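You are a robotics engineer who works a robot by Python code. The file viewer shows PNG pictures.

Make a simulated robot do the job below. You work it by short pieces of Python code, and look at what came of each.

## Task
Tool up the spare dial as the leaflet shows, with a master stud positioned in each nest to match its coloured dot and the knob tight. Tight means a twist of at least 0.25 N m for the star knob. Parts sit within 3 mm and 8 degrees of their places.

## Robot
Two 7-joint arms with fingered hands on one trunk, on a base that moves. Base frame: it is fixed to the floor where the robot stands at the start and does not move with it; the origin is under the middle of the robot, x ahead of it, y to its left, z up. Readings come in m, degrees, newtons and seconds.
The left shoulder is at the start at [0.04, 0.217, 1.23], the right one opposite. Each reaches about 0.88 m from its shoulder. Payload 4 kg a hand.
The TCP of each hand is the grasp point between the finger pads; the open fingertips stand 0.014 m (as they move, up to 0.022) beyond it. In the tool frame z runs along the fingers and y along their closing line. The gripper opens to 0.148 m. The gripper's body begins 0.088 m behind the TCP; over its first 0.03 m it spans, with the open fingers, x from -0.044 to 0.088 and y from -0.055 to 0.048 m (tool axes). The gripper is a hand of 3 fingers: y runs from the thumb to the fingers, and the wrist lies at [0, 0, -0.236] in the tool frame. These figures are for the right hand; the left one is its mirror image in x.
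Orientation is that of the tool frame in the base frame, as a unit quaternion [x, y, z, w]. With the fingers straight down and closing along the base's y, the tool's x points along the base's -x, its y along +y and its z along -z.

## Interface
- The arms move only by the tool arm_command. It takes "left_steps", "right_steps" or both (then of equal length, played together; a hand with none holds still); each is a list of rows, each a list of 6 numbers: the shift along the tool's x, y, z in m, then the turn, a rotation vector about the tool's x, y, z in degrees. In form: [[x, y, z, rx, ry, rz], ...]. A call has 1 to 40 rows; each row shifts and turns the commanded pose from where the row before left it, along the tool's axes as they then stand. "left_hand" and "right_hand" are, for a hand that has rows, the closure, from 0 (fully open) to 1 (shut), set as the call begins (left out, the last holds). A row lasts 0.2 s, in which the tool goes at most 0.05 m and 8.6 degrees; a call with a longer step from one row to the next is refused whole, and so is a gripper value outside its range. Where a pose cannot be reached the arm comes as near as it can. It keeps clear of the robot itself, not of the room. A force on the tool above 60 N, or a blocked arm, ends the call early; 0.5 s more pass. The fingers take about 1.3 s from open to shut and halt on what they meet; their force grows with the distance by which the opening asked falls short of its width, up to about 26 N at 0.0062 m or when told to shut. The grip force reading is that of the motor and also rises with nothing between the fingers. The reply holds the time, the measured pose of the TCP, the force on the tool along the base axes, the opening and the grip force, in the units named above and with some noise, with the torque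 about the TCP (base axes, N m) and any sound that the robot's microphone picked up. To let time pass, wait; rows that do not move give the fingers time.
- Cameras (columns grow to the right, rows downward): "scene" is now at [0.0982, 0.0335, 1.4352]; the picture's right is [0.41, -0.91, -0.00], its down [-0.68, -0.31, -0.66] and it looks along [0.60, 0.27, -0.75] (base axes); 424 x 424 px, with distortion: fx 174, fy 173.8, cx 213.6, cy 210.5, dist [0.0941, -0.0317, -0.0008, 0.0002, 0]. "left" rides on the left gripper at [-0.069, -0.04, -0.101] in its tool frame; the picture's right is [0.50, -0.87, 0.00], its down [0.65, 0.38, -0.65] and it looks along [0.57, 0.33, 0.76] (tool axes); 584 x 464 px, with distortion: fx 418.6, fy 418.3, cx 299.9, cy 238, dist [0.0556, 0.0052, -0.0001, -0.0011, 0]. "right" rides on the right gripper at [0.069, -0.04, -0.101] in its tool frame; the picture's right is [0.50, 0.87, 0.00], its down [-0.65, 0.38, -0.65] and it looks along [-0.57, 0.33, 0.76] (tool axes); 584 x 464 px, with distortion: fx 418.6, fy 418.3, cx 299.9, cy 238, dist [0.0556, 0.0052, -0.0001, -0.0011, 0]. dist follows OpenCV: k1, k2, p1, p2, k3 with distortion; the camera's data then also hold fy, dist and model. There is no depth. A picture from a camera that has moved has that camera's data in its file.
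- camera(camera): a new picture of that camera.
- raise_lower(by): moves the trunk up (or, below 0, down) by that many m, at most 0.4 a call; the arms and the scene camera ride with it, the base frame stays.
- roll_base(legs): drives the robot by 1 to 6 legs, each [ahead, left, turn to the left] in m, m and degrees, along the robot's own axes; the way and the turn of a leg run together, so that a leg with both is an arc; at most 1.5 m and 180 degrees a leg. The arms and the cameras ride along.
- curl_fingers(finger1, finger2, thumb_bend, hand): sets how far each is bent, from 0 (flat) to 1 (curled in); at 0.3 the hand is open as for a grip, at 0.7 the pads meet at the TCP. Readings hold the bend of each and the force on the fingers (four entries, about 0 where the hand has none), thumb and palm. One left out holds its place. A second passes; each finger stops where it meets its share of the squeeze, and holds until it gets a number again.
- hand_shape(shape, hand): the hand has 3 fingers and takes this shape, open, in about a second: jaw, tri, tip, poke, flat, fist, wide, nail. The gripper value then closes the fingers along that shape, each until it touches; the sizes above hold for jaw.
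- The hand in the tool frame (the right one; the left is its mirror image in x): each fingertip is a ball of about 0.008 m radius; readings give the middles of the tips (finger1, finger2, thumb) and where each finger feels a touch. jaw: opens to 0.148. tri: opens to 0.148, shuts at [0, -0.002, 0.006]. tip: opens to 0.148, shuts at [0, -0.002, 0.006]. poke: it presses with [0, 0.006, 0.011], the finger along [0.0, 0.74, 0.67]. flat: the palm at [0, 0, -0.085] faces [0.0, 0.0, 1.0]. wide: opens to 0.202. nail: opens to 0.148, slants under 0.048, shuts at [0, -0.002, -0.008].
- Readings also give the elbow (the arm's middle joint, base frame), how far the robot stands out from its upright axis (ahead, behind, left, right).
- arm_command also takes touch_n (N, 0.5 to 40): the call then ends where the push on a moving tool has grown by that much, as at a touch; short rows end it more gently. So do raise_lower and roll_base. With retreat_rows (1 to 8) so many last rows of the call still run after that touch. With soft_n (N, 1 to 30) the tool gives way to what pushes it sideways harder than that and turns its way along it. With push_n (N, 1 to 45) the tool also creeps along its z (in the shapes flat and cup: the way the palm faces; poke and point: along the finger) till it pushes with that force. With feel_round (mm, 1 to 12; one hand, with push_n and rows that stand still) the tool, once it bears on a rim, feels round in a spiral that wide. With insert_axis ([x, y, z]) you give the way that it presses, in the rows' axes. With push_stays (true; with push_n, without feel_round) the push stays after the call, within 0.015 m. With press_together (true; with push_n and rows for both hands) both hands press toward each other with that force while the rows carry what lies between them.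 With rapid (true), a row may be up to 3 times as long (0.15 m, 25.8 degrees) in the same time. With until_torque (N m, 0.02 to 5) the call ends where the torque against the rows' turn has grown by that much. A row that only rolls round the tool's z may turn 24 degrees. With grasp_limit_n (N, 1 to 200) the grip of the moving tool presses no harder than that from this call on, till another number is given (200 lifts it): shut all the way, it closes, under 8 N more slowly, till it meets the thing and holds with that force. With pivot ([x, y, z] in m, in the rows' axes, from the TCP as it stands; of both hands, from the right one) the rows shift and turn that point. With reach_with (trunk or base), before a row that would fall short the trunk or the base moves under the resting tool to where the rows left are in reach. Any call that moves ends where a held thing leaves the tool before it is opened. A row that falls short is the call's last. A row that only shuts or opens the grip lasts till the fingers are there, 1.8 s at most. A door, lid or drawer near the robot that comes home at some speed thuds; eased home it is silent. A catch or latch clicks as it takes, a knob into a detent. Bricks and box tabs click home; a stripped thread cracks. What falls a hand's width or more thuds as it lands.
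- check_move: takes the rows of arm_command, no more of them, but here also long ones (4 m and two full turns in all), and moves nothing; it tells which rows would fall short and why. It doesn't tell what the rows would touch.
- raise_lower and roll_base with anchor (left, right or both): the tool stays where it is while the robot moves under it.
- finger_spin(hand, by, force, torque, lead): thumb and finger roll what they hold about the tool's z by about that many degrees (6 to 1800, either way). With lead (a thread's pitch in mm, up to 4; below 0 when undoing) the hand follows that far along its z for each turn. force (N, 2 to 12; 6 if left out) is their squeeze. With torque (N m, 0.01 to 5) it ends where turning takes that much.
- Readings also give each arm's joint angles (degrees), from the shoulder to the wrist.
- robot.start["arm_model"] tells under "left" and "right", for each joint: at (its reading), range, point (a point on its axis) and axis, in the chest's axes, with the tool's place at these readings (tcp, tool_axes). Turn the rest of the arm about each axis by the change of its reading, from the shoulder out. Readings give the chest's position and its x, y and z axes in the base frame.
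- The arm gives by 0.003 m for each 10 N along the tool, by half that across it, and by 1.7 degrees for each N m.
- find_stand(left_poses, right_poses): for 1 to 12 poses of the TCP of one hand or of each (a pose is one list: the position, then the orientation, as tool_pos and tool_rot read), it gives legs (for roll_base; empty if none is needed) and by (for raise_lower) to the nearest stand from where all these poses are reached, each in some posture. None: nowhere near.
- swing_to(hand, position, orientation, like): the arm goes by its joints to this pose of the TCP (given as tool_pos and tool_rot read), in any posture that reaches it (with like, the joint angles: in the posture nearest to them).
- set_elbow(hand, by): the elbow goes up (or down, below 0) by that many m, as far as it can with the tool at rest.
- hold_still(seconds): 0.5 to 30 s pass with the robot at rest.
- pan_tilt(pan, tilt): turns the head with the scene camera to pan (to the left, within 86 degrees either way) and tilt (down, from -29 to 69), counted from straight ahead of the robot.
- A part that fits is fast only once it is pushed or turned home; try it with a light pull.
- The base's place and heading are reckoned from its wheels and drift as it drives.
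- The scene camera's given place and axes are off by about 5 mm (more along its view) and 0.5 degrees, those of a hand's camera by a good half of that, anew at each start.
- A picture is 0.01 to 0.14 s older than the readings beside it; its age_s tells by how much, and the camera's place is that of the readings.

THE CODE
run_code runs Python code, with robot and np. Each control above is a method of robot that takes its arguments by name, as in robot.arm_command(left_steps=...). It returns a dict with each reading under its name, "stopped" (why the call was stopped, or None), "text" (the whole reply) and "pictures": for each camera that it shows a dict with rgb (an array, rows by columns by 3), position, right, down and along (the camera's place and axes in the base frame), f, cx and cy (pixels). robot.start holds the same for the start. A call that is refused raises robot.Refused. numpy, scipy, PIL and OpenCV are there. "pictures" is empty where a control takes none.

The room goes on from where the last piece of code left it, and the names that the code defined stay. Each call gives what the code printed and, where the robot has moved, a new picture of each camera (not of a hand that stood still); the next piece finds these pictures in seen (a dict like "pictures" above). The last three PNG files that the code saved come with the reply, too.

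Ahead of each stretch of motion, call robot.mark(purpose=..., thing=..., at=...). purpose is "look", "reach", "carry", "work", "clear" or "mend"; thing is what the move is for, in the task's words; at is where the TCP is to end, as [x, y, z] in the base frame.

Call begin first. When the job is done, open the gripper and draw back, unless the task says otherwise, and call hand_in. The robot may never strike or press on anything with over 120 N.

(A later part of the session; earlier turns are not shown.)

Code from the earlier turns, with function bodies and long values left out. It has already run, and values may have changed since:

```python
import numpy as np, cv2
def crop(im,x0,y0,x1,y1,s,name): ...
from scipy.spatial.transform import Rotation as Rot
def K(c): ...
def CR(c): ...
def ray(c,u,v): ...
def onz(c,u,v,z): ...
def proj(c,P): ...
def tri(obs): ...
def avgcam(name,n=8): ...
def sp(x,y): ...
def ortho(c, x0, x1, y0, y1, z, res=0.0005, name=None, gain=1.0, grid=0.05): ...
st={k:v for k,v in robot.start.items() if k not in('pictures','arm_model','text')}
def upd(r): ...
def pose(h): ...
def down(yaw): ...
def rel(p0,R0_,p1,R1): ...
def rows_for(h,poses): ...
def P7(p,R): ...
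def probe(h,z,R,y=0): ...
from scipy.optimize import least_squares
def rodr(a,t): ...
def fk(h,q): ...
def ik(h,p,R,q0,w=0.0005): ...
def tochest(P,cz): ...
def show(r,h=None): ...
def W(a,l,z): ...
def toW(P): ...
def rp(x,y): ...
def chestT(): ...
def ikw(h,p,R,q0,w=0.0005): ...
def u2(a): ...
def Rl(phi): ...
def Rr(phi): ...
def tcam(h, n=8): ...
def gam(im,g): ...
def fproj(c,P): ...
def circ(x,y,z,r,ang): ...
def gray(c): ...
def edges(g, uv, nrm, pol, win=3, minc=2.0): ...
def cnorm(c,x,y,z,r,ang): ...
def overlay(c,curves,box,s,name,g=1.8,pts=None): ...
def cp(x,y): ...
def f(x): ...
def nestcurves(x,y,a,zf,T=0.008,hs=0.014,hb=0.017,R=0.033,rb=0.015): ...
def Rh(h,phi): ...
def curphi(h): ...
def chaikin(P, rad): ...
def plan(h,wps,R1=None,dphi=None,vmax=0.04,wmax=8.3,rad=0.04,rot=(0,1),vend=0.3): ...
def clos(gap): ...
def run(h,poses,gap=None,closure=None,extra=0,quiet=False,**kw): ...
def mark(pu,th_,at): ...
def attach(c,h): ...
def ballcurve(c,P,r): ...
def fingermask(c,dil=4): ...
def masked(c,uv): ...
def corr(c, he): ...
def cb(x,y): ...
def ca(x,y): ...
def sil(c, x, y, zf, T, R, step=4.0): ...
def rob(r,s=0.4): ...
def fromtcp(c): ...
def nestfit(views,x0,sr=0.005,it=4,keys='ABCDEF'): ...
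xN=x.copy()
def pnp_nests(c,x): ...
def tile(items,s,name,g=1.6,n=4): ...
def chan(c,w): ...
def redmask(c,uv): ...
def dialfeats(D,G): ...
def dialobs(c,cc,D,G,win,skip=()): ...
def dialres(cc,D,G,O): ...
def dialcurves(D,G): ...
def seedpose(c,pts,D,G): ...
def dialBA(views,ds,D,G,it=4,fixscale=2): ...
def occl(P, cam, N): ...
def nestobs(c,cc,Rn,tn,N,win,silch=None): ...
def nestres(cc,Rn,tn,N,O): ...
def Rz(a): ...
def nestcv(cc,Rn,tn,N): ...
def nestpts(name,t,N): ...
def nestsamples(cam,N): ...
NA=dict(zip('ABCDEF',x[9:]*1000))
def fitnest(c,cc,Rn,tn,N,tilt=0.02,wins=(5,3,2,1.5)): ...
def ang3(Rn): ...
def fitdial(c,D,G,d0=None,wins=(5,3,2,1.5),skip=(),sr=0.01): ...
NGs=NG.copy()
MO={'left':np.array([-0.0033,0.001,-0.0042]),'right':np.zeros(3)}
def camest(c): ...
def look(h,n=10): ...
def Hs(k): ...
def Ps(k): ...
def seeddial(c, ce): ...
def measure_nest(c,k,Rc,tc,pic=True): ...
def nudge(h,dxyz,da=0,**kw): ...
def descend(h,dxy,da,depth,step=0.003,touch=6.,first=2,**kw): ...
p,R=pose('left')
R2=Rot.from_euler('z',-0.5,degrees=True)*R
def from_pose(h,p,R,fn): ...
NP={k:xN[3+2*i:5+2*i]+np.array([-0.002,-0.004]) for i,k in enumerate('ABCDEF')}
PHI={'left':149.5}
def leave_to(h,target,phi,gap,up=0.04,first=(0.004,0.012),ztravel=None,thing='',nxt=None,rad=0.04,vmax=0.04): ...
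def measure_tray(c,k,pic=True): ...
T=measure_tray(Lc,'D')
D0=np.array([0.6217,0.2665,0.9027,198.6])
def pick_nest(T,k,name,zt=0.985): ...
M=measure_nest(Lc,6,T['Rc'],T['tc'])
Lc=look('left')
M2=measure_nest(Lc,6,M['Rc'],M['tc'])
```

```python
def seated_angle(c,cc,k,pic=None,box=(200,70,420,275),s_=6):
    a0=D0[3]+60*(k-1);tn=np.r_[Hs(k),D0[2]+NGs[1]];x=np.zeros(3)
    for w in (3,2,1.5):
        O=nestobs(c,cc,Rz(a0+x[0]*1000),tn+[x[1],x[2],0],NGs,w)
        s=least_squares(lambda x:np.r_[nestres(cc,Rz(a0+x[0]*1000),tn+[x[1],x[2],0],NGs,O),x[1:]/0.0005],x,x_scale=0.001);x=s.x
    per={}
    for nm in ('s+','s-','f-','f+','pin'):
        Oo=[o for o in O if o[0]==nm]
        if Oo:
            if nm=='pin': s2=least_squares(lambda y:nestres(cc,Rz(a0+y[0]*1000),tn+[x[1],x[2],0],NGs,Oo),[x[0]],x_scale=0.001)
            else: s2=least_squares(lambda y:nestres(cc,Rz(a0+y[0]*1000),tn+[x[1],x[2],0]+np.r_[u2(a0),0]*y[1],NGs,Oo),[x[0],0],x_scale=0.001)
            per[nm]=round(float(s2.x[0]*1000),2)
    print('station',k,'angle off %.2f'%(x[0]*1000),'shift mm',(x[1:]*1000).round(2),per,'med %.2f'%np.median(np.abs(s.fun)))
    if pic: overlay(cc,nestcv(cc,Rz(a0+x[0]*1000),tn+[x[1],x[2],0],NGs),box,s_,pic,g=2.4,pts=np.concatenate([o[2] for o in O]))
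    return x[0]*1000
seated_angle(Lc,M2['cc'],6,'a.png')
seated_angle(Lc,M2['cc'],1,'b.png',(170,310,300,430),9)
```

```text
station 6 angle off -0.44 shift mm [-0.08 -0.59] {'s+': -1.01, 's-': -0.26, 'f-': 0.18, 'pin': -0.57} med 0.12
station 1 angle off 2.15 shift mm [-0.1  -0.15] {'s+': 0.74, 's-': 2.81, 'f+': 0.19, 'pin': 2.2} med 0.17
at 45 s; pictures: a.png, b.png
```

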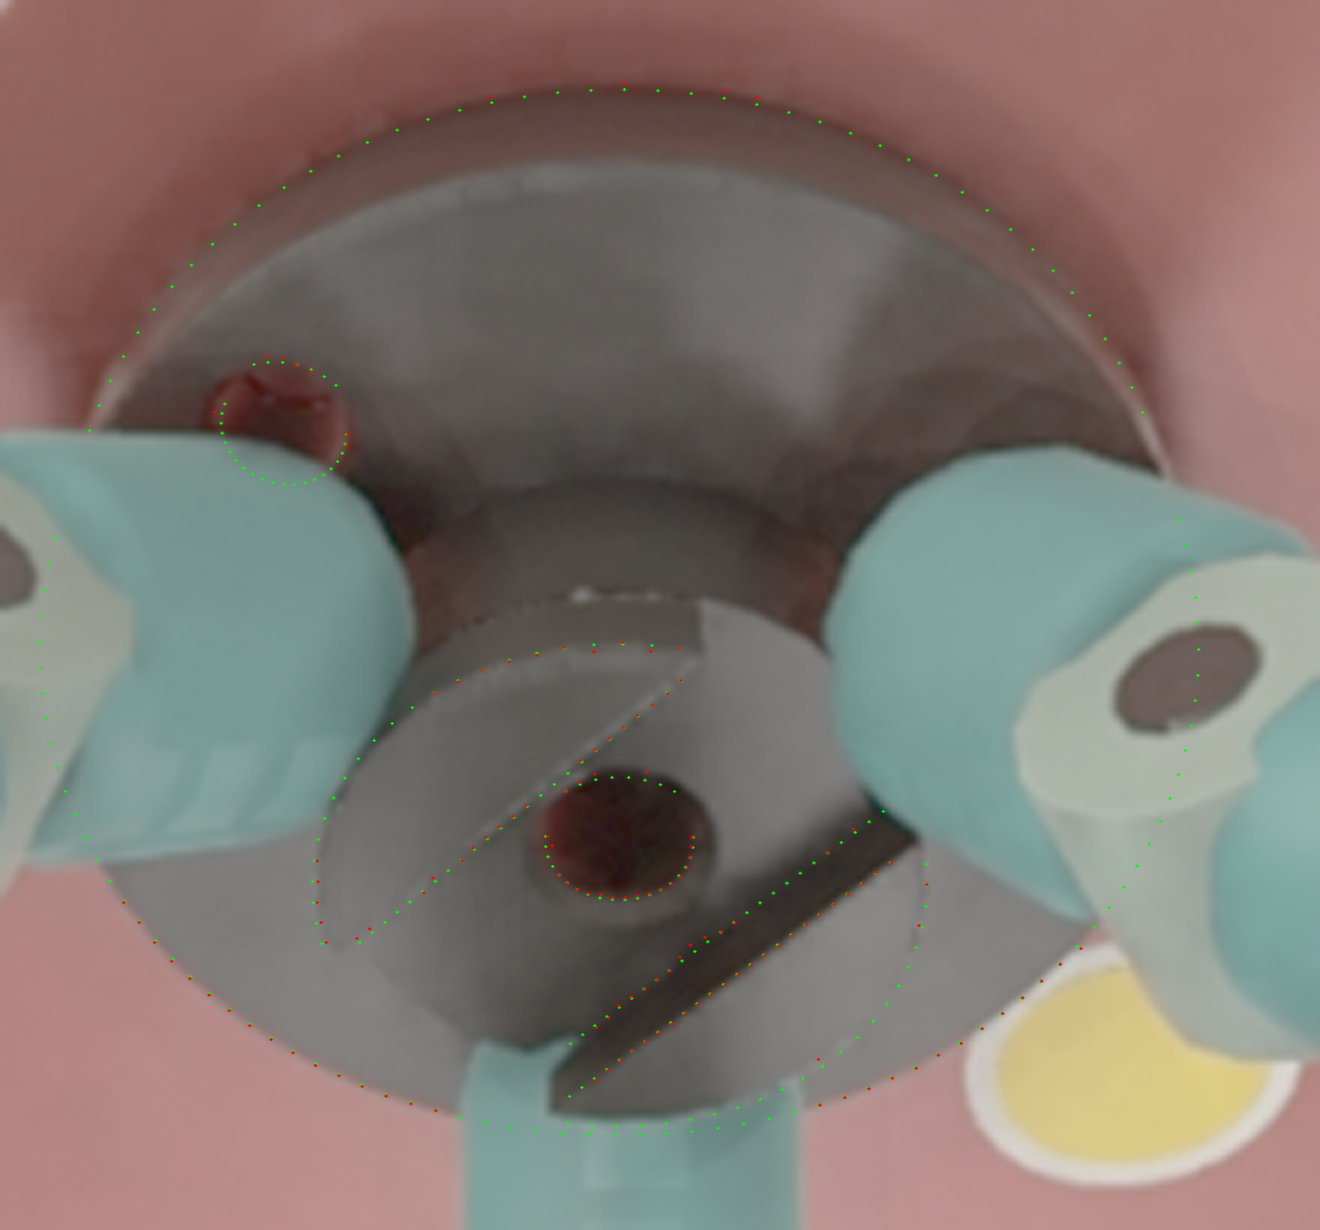

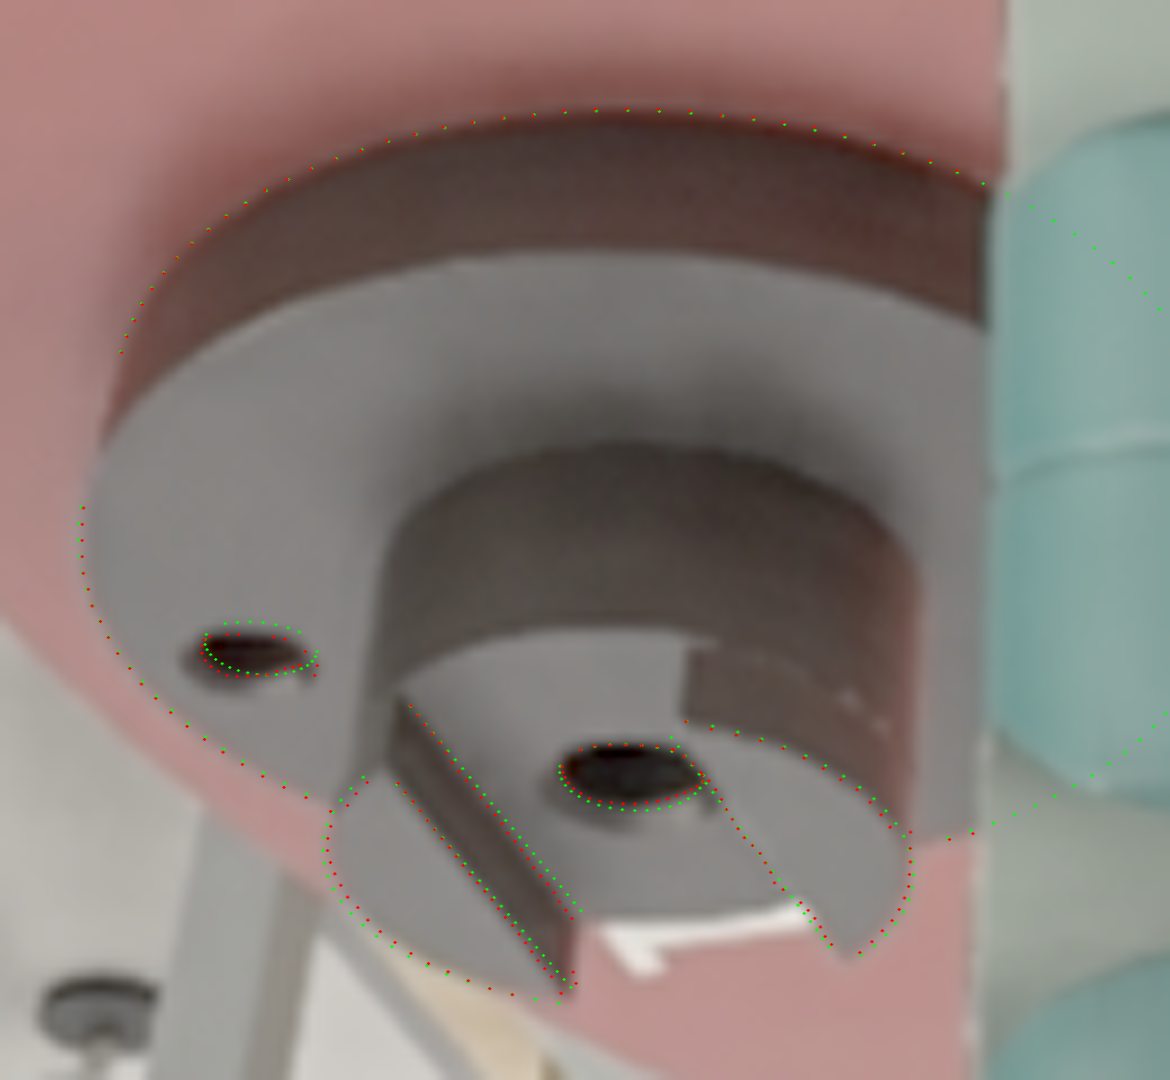

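```python
r=leave_to('left',np.r_[NP['B'],0.905],119,0.048,up=0.045,thing='second nest',nxt='third nest')
Lc=look('left');T=measure_tray(Lc,'B')
```

```text
t 51.5 stopped None
left p [0.4217 0.576  0.9009] yaw/tilt [149.1   0.   -0.5] F [1.0, 0.0, 0.4] M [0.01, 0.01, -0.03] gap 0.0481 gf 0.1 ff [0.1, 0.0, 0.0, 0.0, 0.0, 0.0] q [85.3, 72.4, -103.3, 123.8, -127.8, 90.3, 67.3]
  + left_mean force : [-0.02, -0.19, -0.08]
  + right_mean force : [0.0, 0.04, -0.17]
  + left joints allow a turn about the tool's z of : [250.0, -110.0]
tray nest B med 0.09 at [0.4237 0.5788 0.8643] (np.float64(163.78354847851034), array([ 0.01, -0.01])) in tool [ 0.6 -3.7 36.1] need [  2.4   2.7 -20. ]
at 51 s; pictures: scene, left, a.png
```

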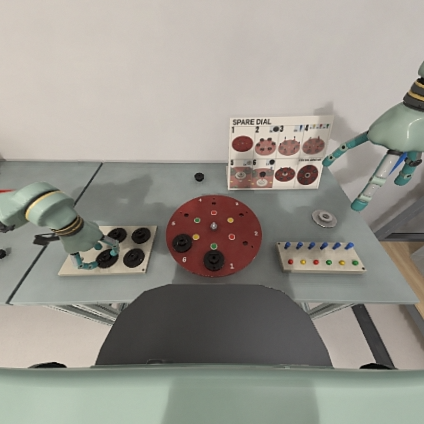

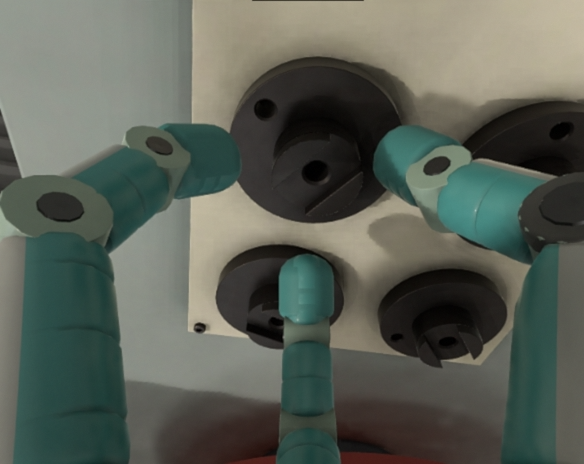

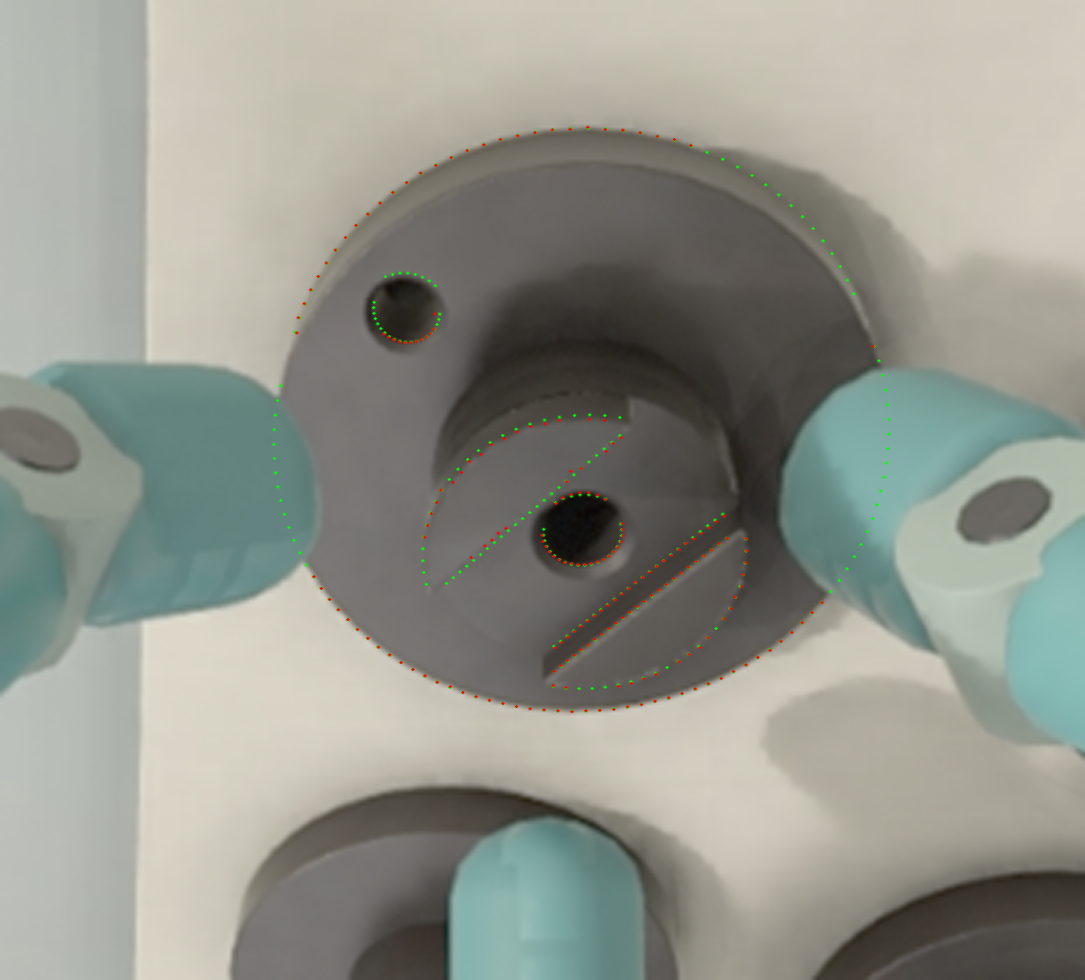

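```python
_np1=nestpts;_ns1=nestsamples
def nestpts(name,t,N):
    if name=='topn': return circ(0,0,0,N[0]-0.0003,t)
    return _np1(name,t,N)
def nestsamples(cam,N):
    az=np.degrees(np.arctan2(cam[1],cam[0]));D=np.hypot(cam[0],cam[1]);a=np.arange(0,360,3.);cs=np.cos(np.radians(a-az))
    return _ns1(cam,N)+[('topn',a[cs>0.35+0.65*min(1,N[0]/D)],0,0.7)]
T=measure_tray(Lc,'B',pic=False)
r=pick_nest(T,5,'third nest')
Lc=look('left');M=measure_nest(Lc,5,T['Rc'],T['tc'])
```

```text
tray nest B med 0.12 at [0.4237 0.5789 0.8644] (np.float64(163.88131129782343), array([0.  , 0.01])) in tool [ 0.5 -3.8 36. ] need [  2.4   2.9 -19.8]
t 54.8 stopped None
left p [0.4245 0.5797 0.8791] yaw/tilt [149.1   0.   -0.5] F [-0.9, -0.5, 0.2] M [0.02, -0.02, -0.01] gap 0.0285 gf 14.6 ff [12.7, 12.4, 0.0, 0.1, 12.7, 0.1] q [82.5, 71.4, -103.7, 121.6, -128.7, 87.2, 67.9]
  + left_mean force : [0.02, -0.01, -0.05]
  + left_touch : [[-0.014, 0.009, 0.0038], [0.0136, 0.0083, 0.0053], [0.0005, -0.0157, 0.005]]
  + right_mean force : [0.24, -0.11, -0.01]
  + left joints allow a turn about the tool's z of : [250.0, -110.0]
t 59.4 stopped None
left p [0.6469 0.3862 0.9498] yaw/tilt [63.9  0.   0.3] F [0.3, 0.4, -4.1] M [-0.01, 0.0, -0.04] gap 0.0285 gf 15.3 ff [12.5, 12.4, 0.0, 0.0, 12.4, 0.1] q [93.1, 25.4, -103.0, 93.4, -116.3, 93.6, -4.7]
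  + left_mean force : [0.06, -0.01, -3.45]
  + left_touch : [[-0.015, 0.0086, 0.0039], [0.0133, 0.0078, 0.0046], [0.0001, -0.0151, 0.0056]]
  + right_mean force : [0.08, 0.17, -0.08]
  + left joints allow a turn about the tool's z of : [170.0, -200.0]
dial fit n 85 med 0.11 cam shift mm [1.1 0.1 0.7] rot [-0.04  0.2   0.1 ] sd mm [0.15 0.1  0.07] [('dot', 0), ('dot', 3), ('dot', 4), ('dot', 5), ('rim', 0)]
nest med 0.13 tilt [ 0.28 -0.91] need mm [ 0.12 -1.55] deg -0.15 flange over dial mm 22.9
at 59 s; pictures: scene, left, a.png
```

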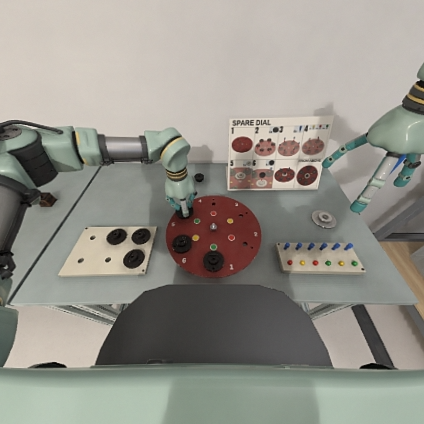

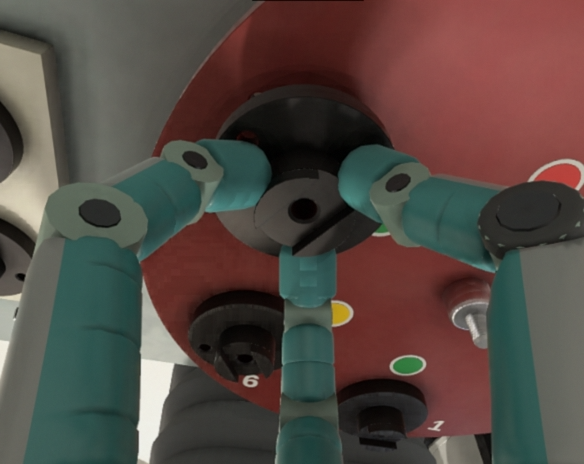

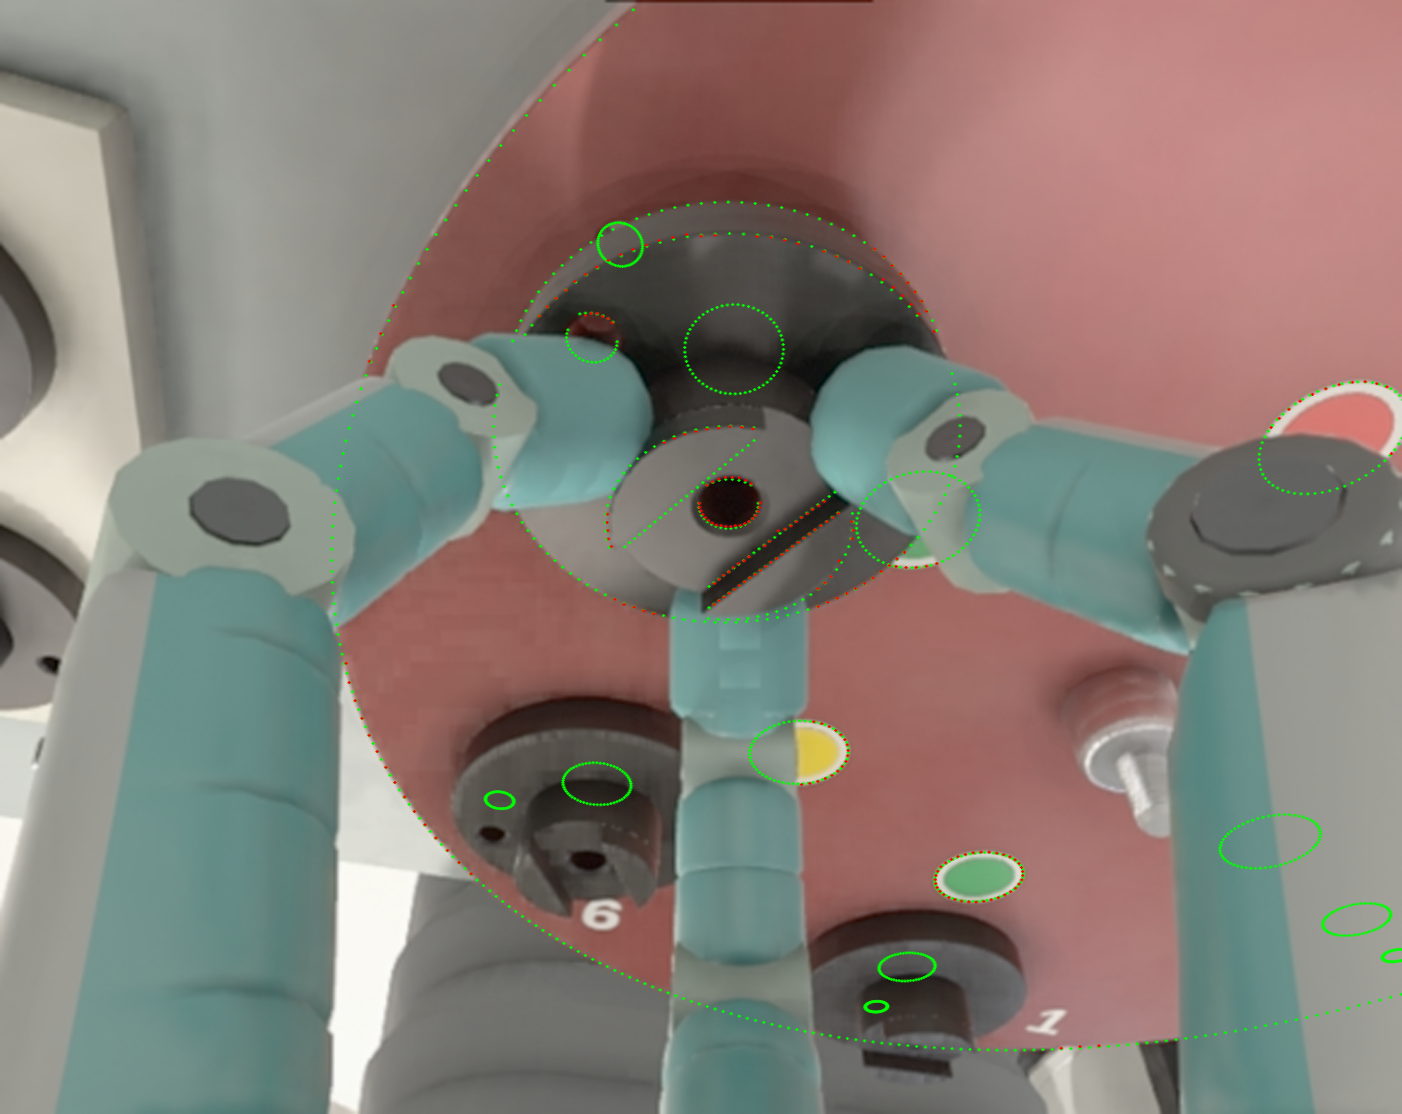

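```python
r=descend('left',M['dxy']*0.9,M['da'],M['h']+0.0035,step=0.0028,touch=7)
Lc=look('left');M2=measure_nest(Lc,5,M['Rc'],M['tc'],pic=False);seated_angle(Lc,M2['cc'],5,'a.png')
```

```text
t 61.8 stopped None
left p [0.6478 0.3855 0.9257] yaw/tilt [64.  -0.3  0.2] F [-0.1, 0.5, 4.7] M [-0.02, -0.04, 0.03] gap 0.0286 gf 14.7 ff [13.8, 13.7, 0.0, 0.0, 13.7, 0.1] q [90.6, 25.0, -103.5, 92.5, -117.7, 91.5, -3.8]
  + left_touch : [[-0.0137, 0.0087, 0.003], [0.0138, 0.0081, 0.0045], [0.0002, -0.015, 0.0052]]
  + left joints allow a turn about the tool's z of : [170.0, -200.0]
dial fit n 78 med 0.11 cam shift mm [0.5 1.3 1.7] rot [-0.1   0.06  0.08] sd mm [0.11 0.1  0.16] [('dot', 0), ('dot', 4), ('dot', 5), ('rim', 0)]
nest med 0.12 tilt [-0.4 -0.4] need mm [-0.57 -0.78] deg -0.37 flange over dial mm 1.3
station 5 angle off 0.23 shift mm [-0.19 -0.01] {'s-': 0.21, 'f-': -0.08} med 0.15
at 62 s; pictures: scene, left, a.png
```

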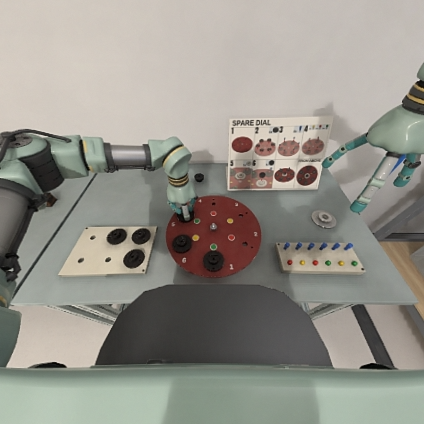

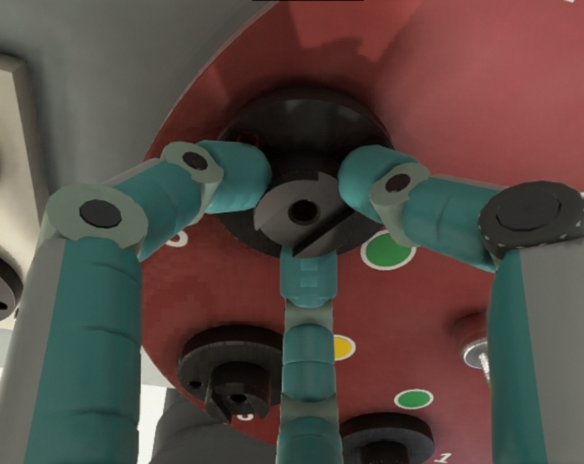

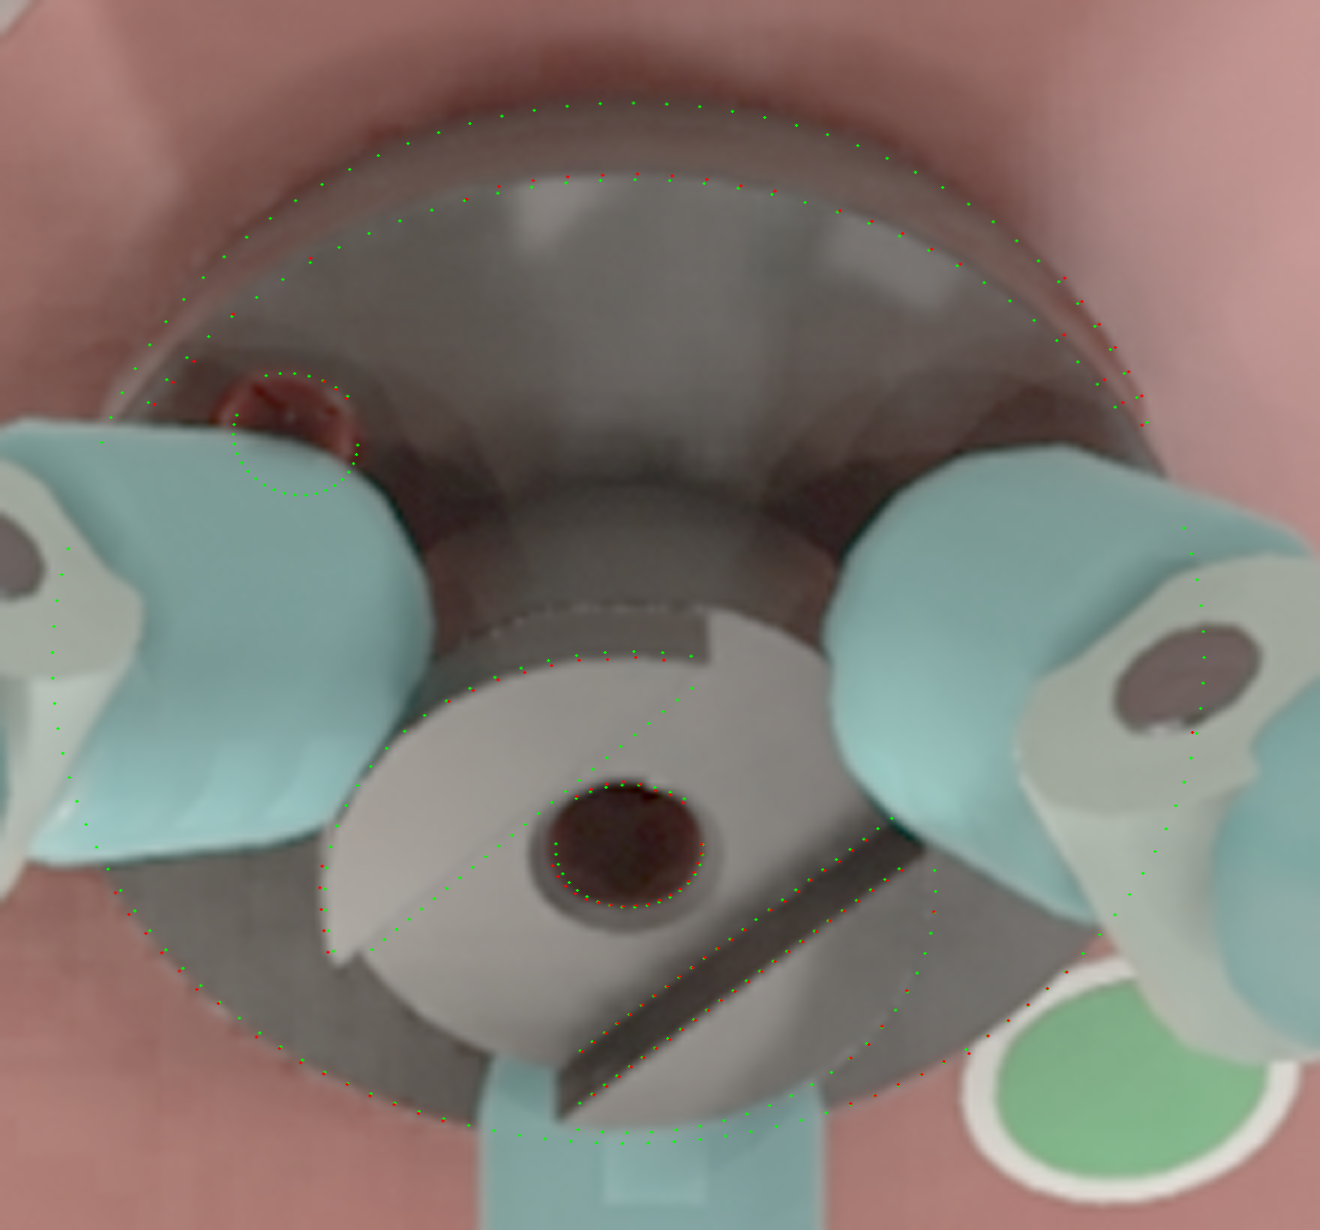

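```python
r=leave_to('left',np.r_[NP['E'],0.907],73,0.048,up=0.047,thing='third nest',nxt='fourth nest')
Lc=look('left');T=measure_tray(Lc,'E',pic=False)
assert np.linalg.norm(T['need'][:2])<0.006 and -0.032<T['need'][2]<-0.015 and abs(T['a']-NA['E'])<3
r=pick_nest(T,4,'fourth nest')
Lc=look('left');M=measure_nest(Lc,4,T['Rc'],T['tc'])
```

```text
t 67.9 stopped None
left p [0.5062 0.6046 0.901 ] yaw/tilt [102.6   0.   -0.4] F [0.4, -0.1, 0.1] M [-0.01, -0.02, 0.0] gap 0.0487 gf 0.1 ff [0.0, 0.1, 0.0, 0.1, 0.1, 0.0] q [87.7, 61.7, -104.2, 104.7, -121.1, 88.4, 12.4]
  + left_mean force : [0.18, -0.25, -0.13]
  + right_mean force : [0.08, -0.05, -0.19]
  + left joints allow a turn about the tool's z of : [190.0, -190.0]
tray nest E med 0.14 at [0.507  0.6065 0.8629] (np.float64(118.84987799625759), array([-0.01, -0.03])) in tool [-1.  -1.1 38.1] need [  0.9   1.1 -21.9]
t 70.9 stopped None
left p [0.5076 0.6052 0.8797] yaw/tilt [102.7  -0.1  -0.4] F [-0.8, 0.4, -0.8] M [0.0, -0.03, 0.02] gap 0.0285 gf 10.3 ff [8.6, 8.2, 0.1, 0.0, 8.7, 0.0] q [84.8, 60.9, -104.2, 103.2, -121.7, 85.5, 13.3]
  + left_mean force : [0.06, -0.06, 0.03]
  + left_touch : [[-0.0138, 0.0089, 0.0046], [0.0126, 0.007, 0.0048], [-0.0001, -0.0162, 0.0062]]
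  + right_mean force : [0.02, 0.01, -0.13]
  + left joints allow a turn about the tool's z of : [190.0, -190.0]
t 76.2 stopped None
left p [0.738  0.3095 0.949 ] yaw/tilt [ 2.6 -0.  -0.1] F [0.2, -0.8, -3.8] M [-0.01, 0.02, 0.02] gap 0.0279 gf 14.8 ff [13.6, 12.7, 0.0, 0.0, 12.4, 0.1] q [93.6, 5.0, -106.9, 64.1, -106.4, 91.2, -75.3]
  + left_mean force : [-0.09, 0.04, -3.46]
  + left_touch : [[-0.0145, 0.0096, 0.005], [0.014, 0.0086, 0.0046], [-0.0002, -0.0147, 0.0056]]
  + right_mean force : [-0.12, -0.03, 0.16]
  + left joints allow a turn about the tool's z of : [90.0, -270.0]
dial fit n 103 med 0.12 cam shift mm [ 1.5 -0.2 -1.2] rot [0.2  0.34 0.08] sd mm [0.12 0.08 0.07] [('dot', 2), ('dot', 3), ('dot', 4), ('dot', 5), ('rim', 0)]
nest med 0.15 tilt [-0.71 -0.48] need mm [-2.03 -4.69] deg 0.59 flange over dial mm 19.9
at 76 s; pictures: scene, left, a.png
```

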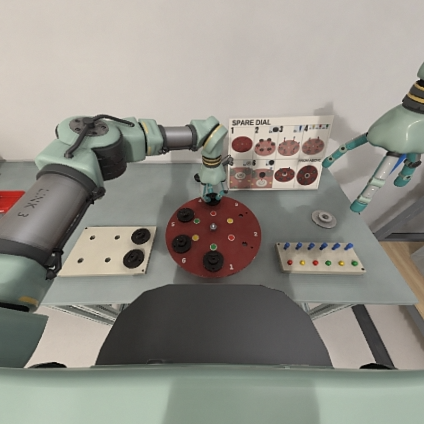

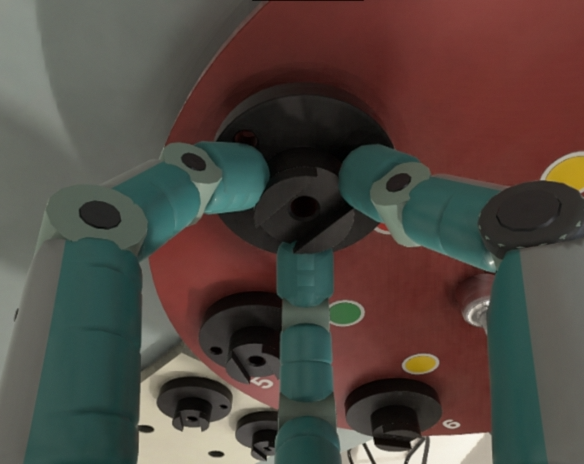

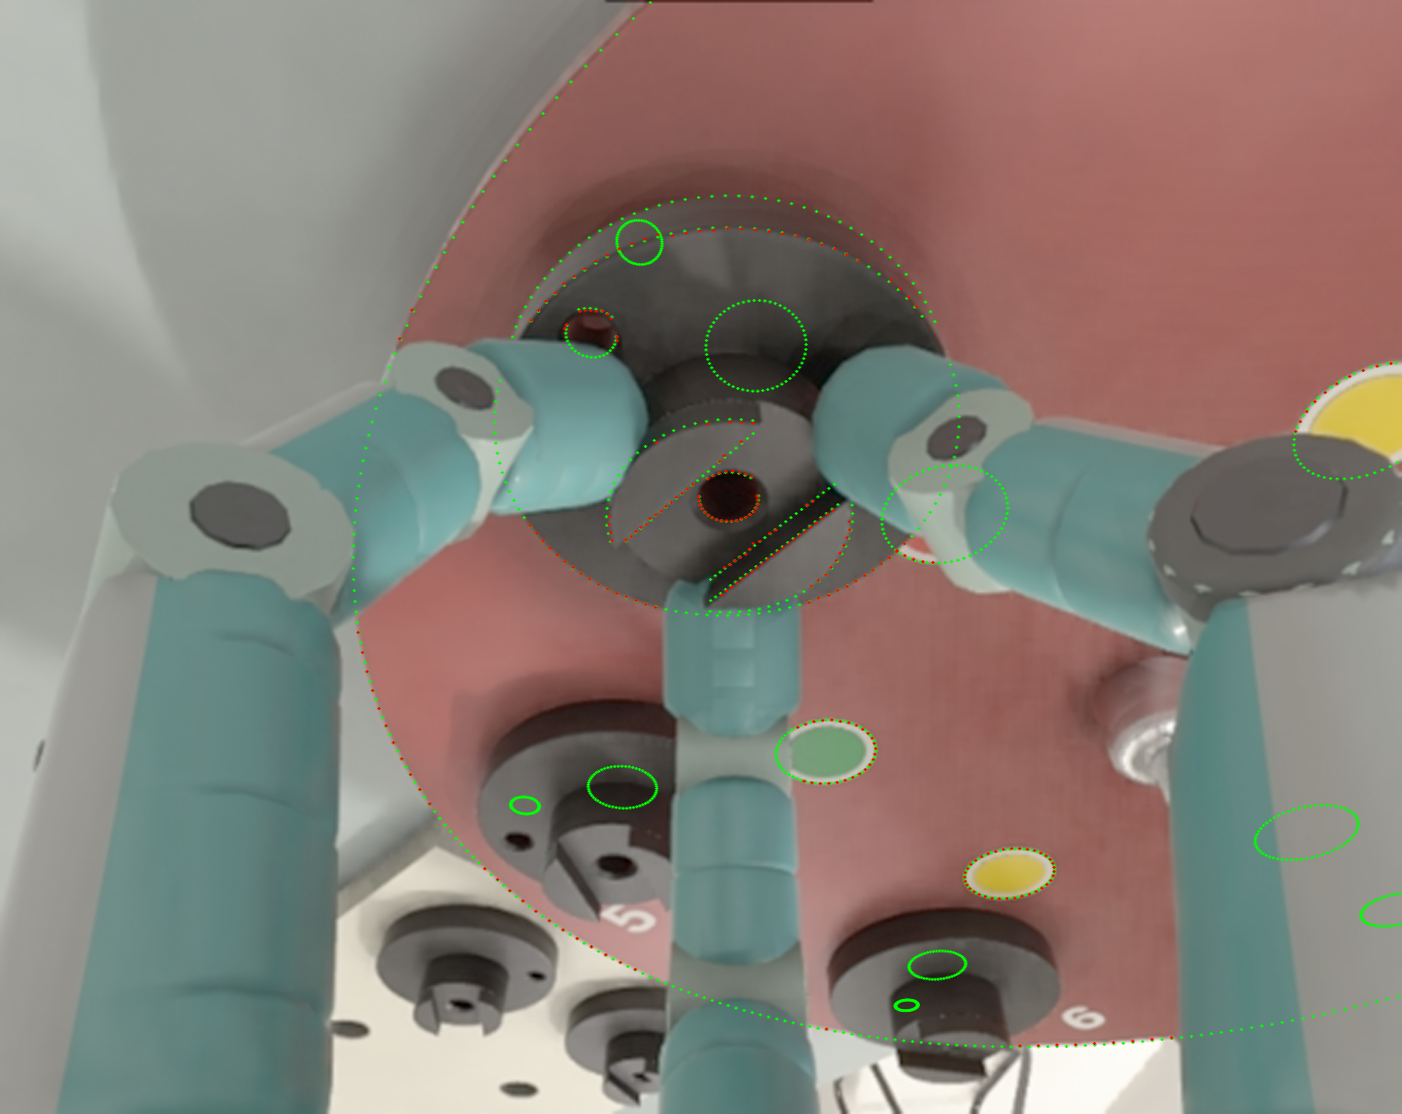

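```python
def descend(h,dxy,da,depth,step=0.003,touch=6.,lead=0.003,**kw):
    p,R=pose(h);poses=[];big=np.linalg.norm(dxy)>0.002 or abs(da)>1.5
    z0=0
    if big:
        for w,z in ((0.55,0.3),(0.95,0.65),(1,1)): poses.append((p+np.array([dxy[0]*w,dxy[1]*w,-lead*z]),Rot.from_euler('z',da*w,degrees=True)*R))
        z0=lead
    n=int(np.ceil((depth-z0)/step))
    for i in range(n):
        w=1 if big else min(1,(i+1)/1.5);poses.append((p+np.array([dxy[0]*w,dxy[1]*w,-z0-(depth-z0)*(i+1)/n]),Rot.from_euler('z',da*w,degrees=True)*R))
    return run(h,poses,touch_n=touch,**kw)
r=descend('left',M['dxy'],M['da'],M['h']+0.0035,step=0.0028,touch=7)
Lc=look('left');M2=measure_nest(Lc,4,M['Rc'],M['tc'],pic=False);seated_angle(Lc,M2['cc'],4,'a.png')
```

```text
t 79.1 stopped None
left p [0.7369 0.3022 0.9267] yaw/tilt [3.1 0.5 0.4] F [-1.1, 1.0, 2.8] M [-0.03, 0.09, 0.06] gap 0.0287 gf 14.8 ff [14.9, 14.7, 0.0, 0.1, 13.3, 0.0] q [91.6, 3.7, -107.6, 62.7, -107.2, 90.0, -74.0]
  + left_touch : [[-0.0139, 0.0098, 0.0048], [0.0125, 0.0088, 0.005], [-0.0003, -0.0139, 0.005]]
  + left joints allow a turn about the tool's z of : [90.0, -270.0]
dial fit n 76 med 0.13 cam shift mm [1.1 0.3 0.9] rot [0.1  0.02 0.08] sd mm [0.1  0.09 0.12] [('dot', 3), ('dot', 4), ('dot', 5), ('rim', 0)]
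nest med 0.17 tilt [-0.16 -0.21] need mm [0.23 0.31] deg -0.45 flange over dial mm 0.3
station 4 angle off 0.62 shift mm [-0.39 -0.26] {'s+': 0.53, 's-': 0.67, 'f-': 0.66, 'pin': 0.95} med 0.17
at 79 s; pictures: scene, left, a.png
```

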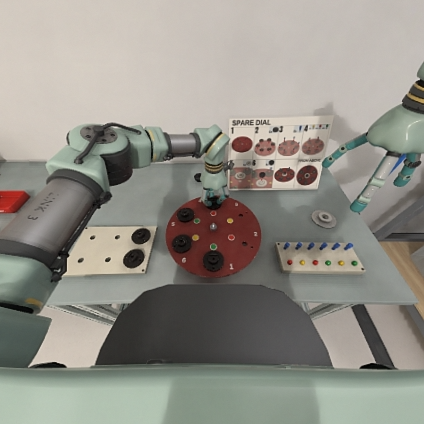

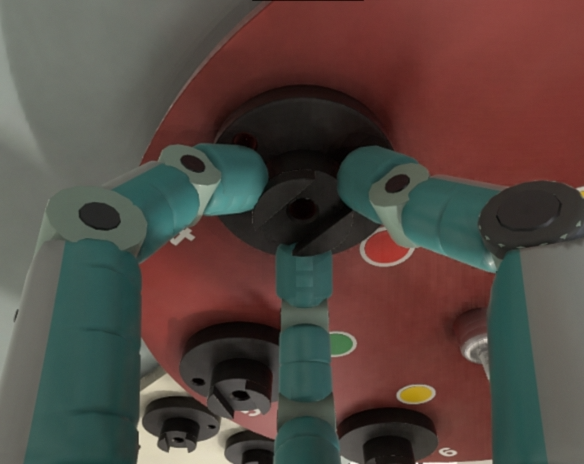

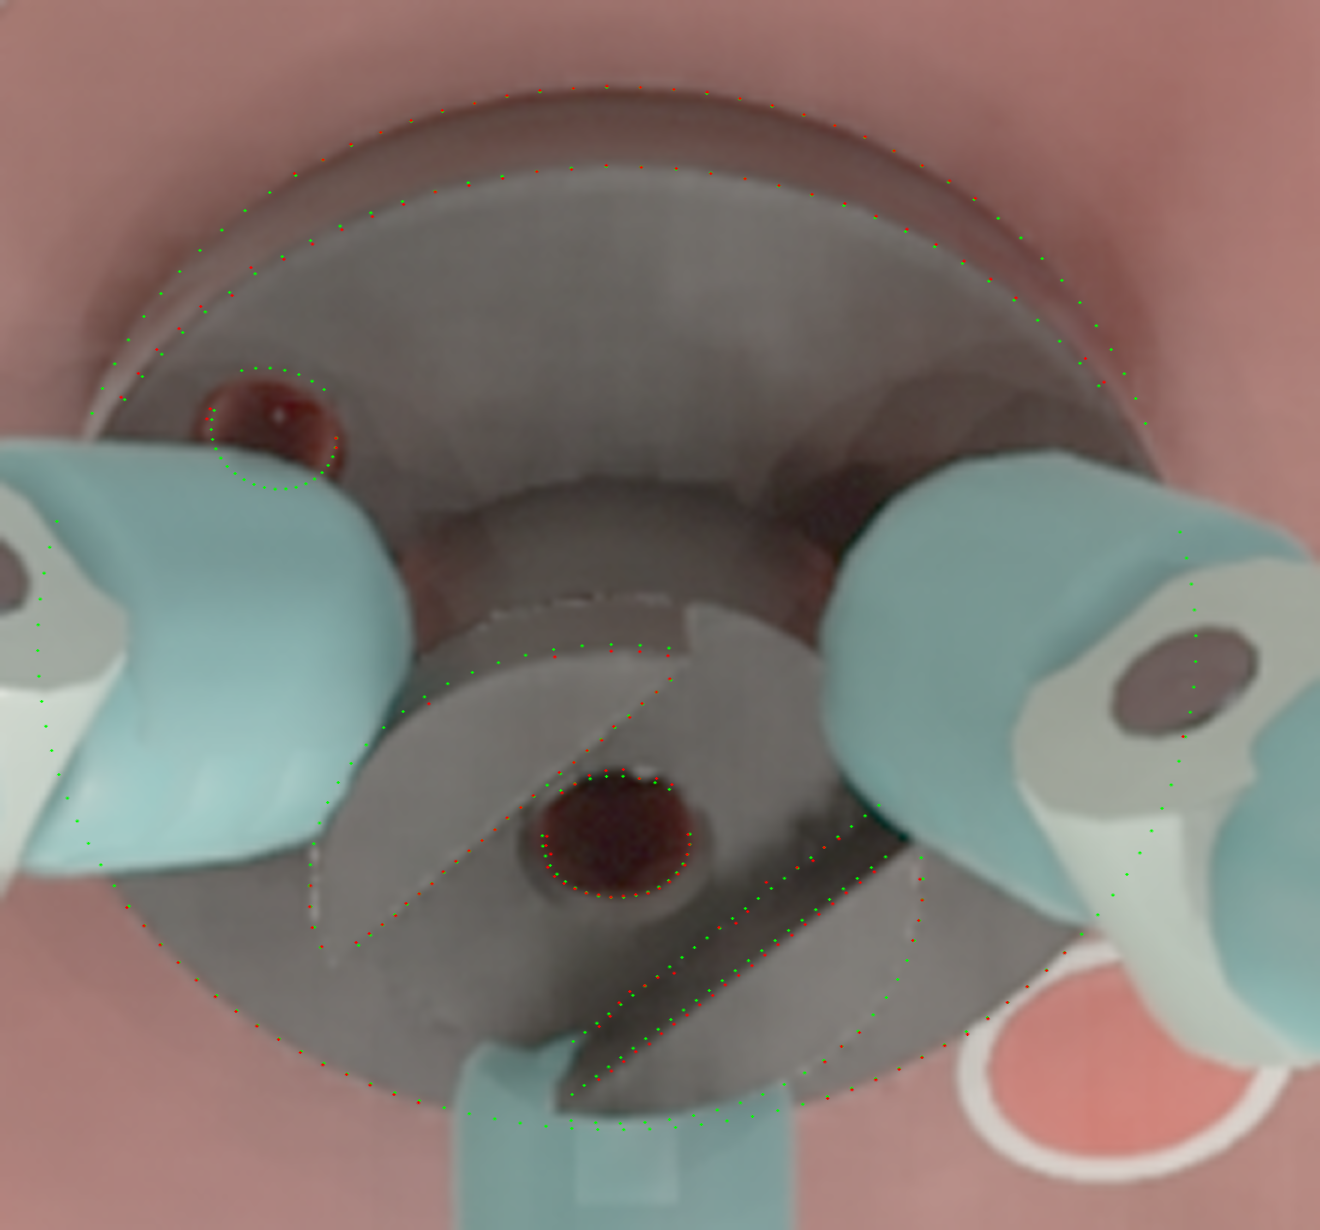

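```python
def trim(da,dz=0.001):
    p,R=pose('left');return run('left',[(p+[0,0,dz],Rot.from_euler('z',da,degrees=True)*R)],extra=1,quiet=True)
trim(-0.6)
r=leave_to('left',np.r_[NP['C'],0.908],-47,0.048,up=0.05,thing='fourth nest',nxt='fifth nest')
Lc=look('left');T=measure_tray(Lc,'C',pic=True)
assert np.linalg.norm(T['need'][:2])<0.007 and -0.034<T['need'][2]<-0.015 and abs(T['a']-NA['C'])<3
r=pick_nest(T,3,'fifth nest')
Lc=look('left');M=measure_nest(Lc,3,T['Rc'],T['tc'])
```

```text
t 87.2 stopped None
left p [0.4531 0.4921 0.9054] yaw/tilt [-17.   -0.1   0.1] F [0.2, 0.0, -0.2] M [0.0, 0.0, 0.02] gap 0.0496 gf 0.1 ff [0.0, 0.0, 0.0, 0.1, 0.0, 0.0] q [97.8, 56.5, -119.6, 129.0, -125.5, 82.1, -75.1]
  + left_mean force : [0.02, -0.08, -0.3]
  + right_mean force : [0.17, 0.06, 0.08]
  + left joints allow a turn about the tool's z of : [110.0, -280.0]
tray nest C med 0.16 at [0.4516 0.4965 0.8632] (np.float64(267.4722565046927), array([0., 0.])) in tool [ 2.7  3.8 42.1] need [ -1.4   4.4 -25.9]
t 90.3 stopped None
left p [0.4514 0.496  0.879 ] yaw/tilt [-17.   -0.1  -0. ] F [0.0, 0.2, 0.1] M [0.02, -0.02, 0.01] gap 0.0275 gf 14.9 ff [14.1, 12.4, 0.1, 0.1, 12.0, 0.0] q [94.0, 56.5, -120.5, 127.3, -128.4, 79.3, -74.2]
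  + left_mean force : [0.21, -0.27, 0.38]
  + left_touch : [[-0.0134, 0.008, 0.0057], [0.0134, 0.0079, 0.0048], [0.0003, -0.0158, 0.0048]]
  + right_mean force : [0.14, -0.04, -0.08]
  + left joints allow a turn about the tool's z of : [110.0, -280.0]
t 95.6 stopped None
left p [0.7122 0.1854 0.9476] yaw/tilt [33.7  0.  -0. ] F [0.0, 0.8, -3.6] M [0.0, -0.03, -0.02] gap 0.0275 gf 15.2 ff [15.2, 14.6, 0.0, 0.1, 11.3, 0.0] q [92.2, -6.2, -103.2, 66.5, -111.0, 93.9, -30.8]
  + left_mean force : [0.06, -0.08, -3.42]
  + left_touch : [[-0.0139, 0.009, 0.0061], [0.0143, 0.0096, 0.0053], [-0.0003, -0.0146, 0.0053]]
  + right_mean force : [-0.01, 0.16, 0.13]
  + left joints allow a turn about the tool's z of : [140.0, -220.0]
dial fit n 126 med 0.16 cam shift mm [ 2.6  0.3 -0.4] rot [-0.16  0.18  0.11] sd mm [0.11 0.09 0.04] [('dot', 0), ('dot', 1), ('dot', 2), ('dot', 3), ('dot', 4), ('hole', 1), ('pin', 1), ('rim', 0)]
nest med 0.20 tilt [0.43 0.62] need mm [ 1.71 -1.21] deg -1.94 flange over dial mm 20.6
at 96 s; pictures: scene, left, a.png
```

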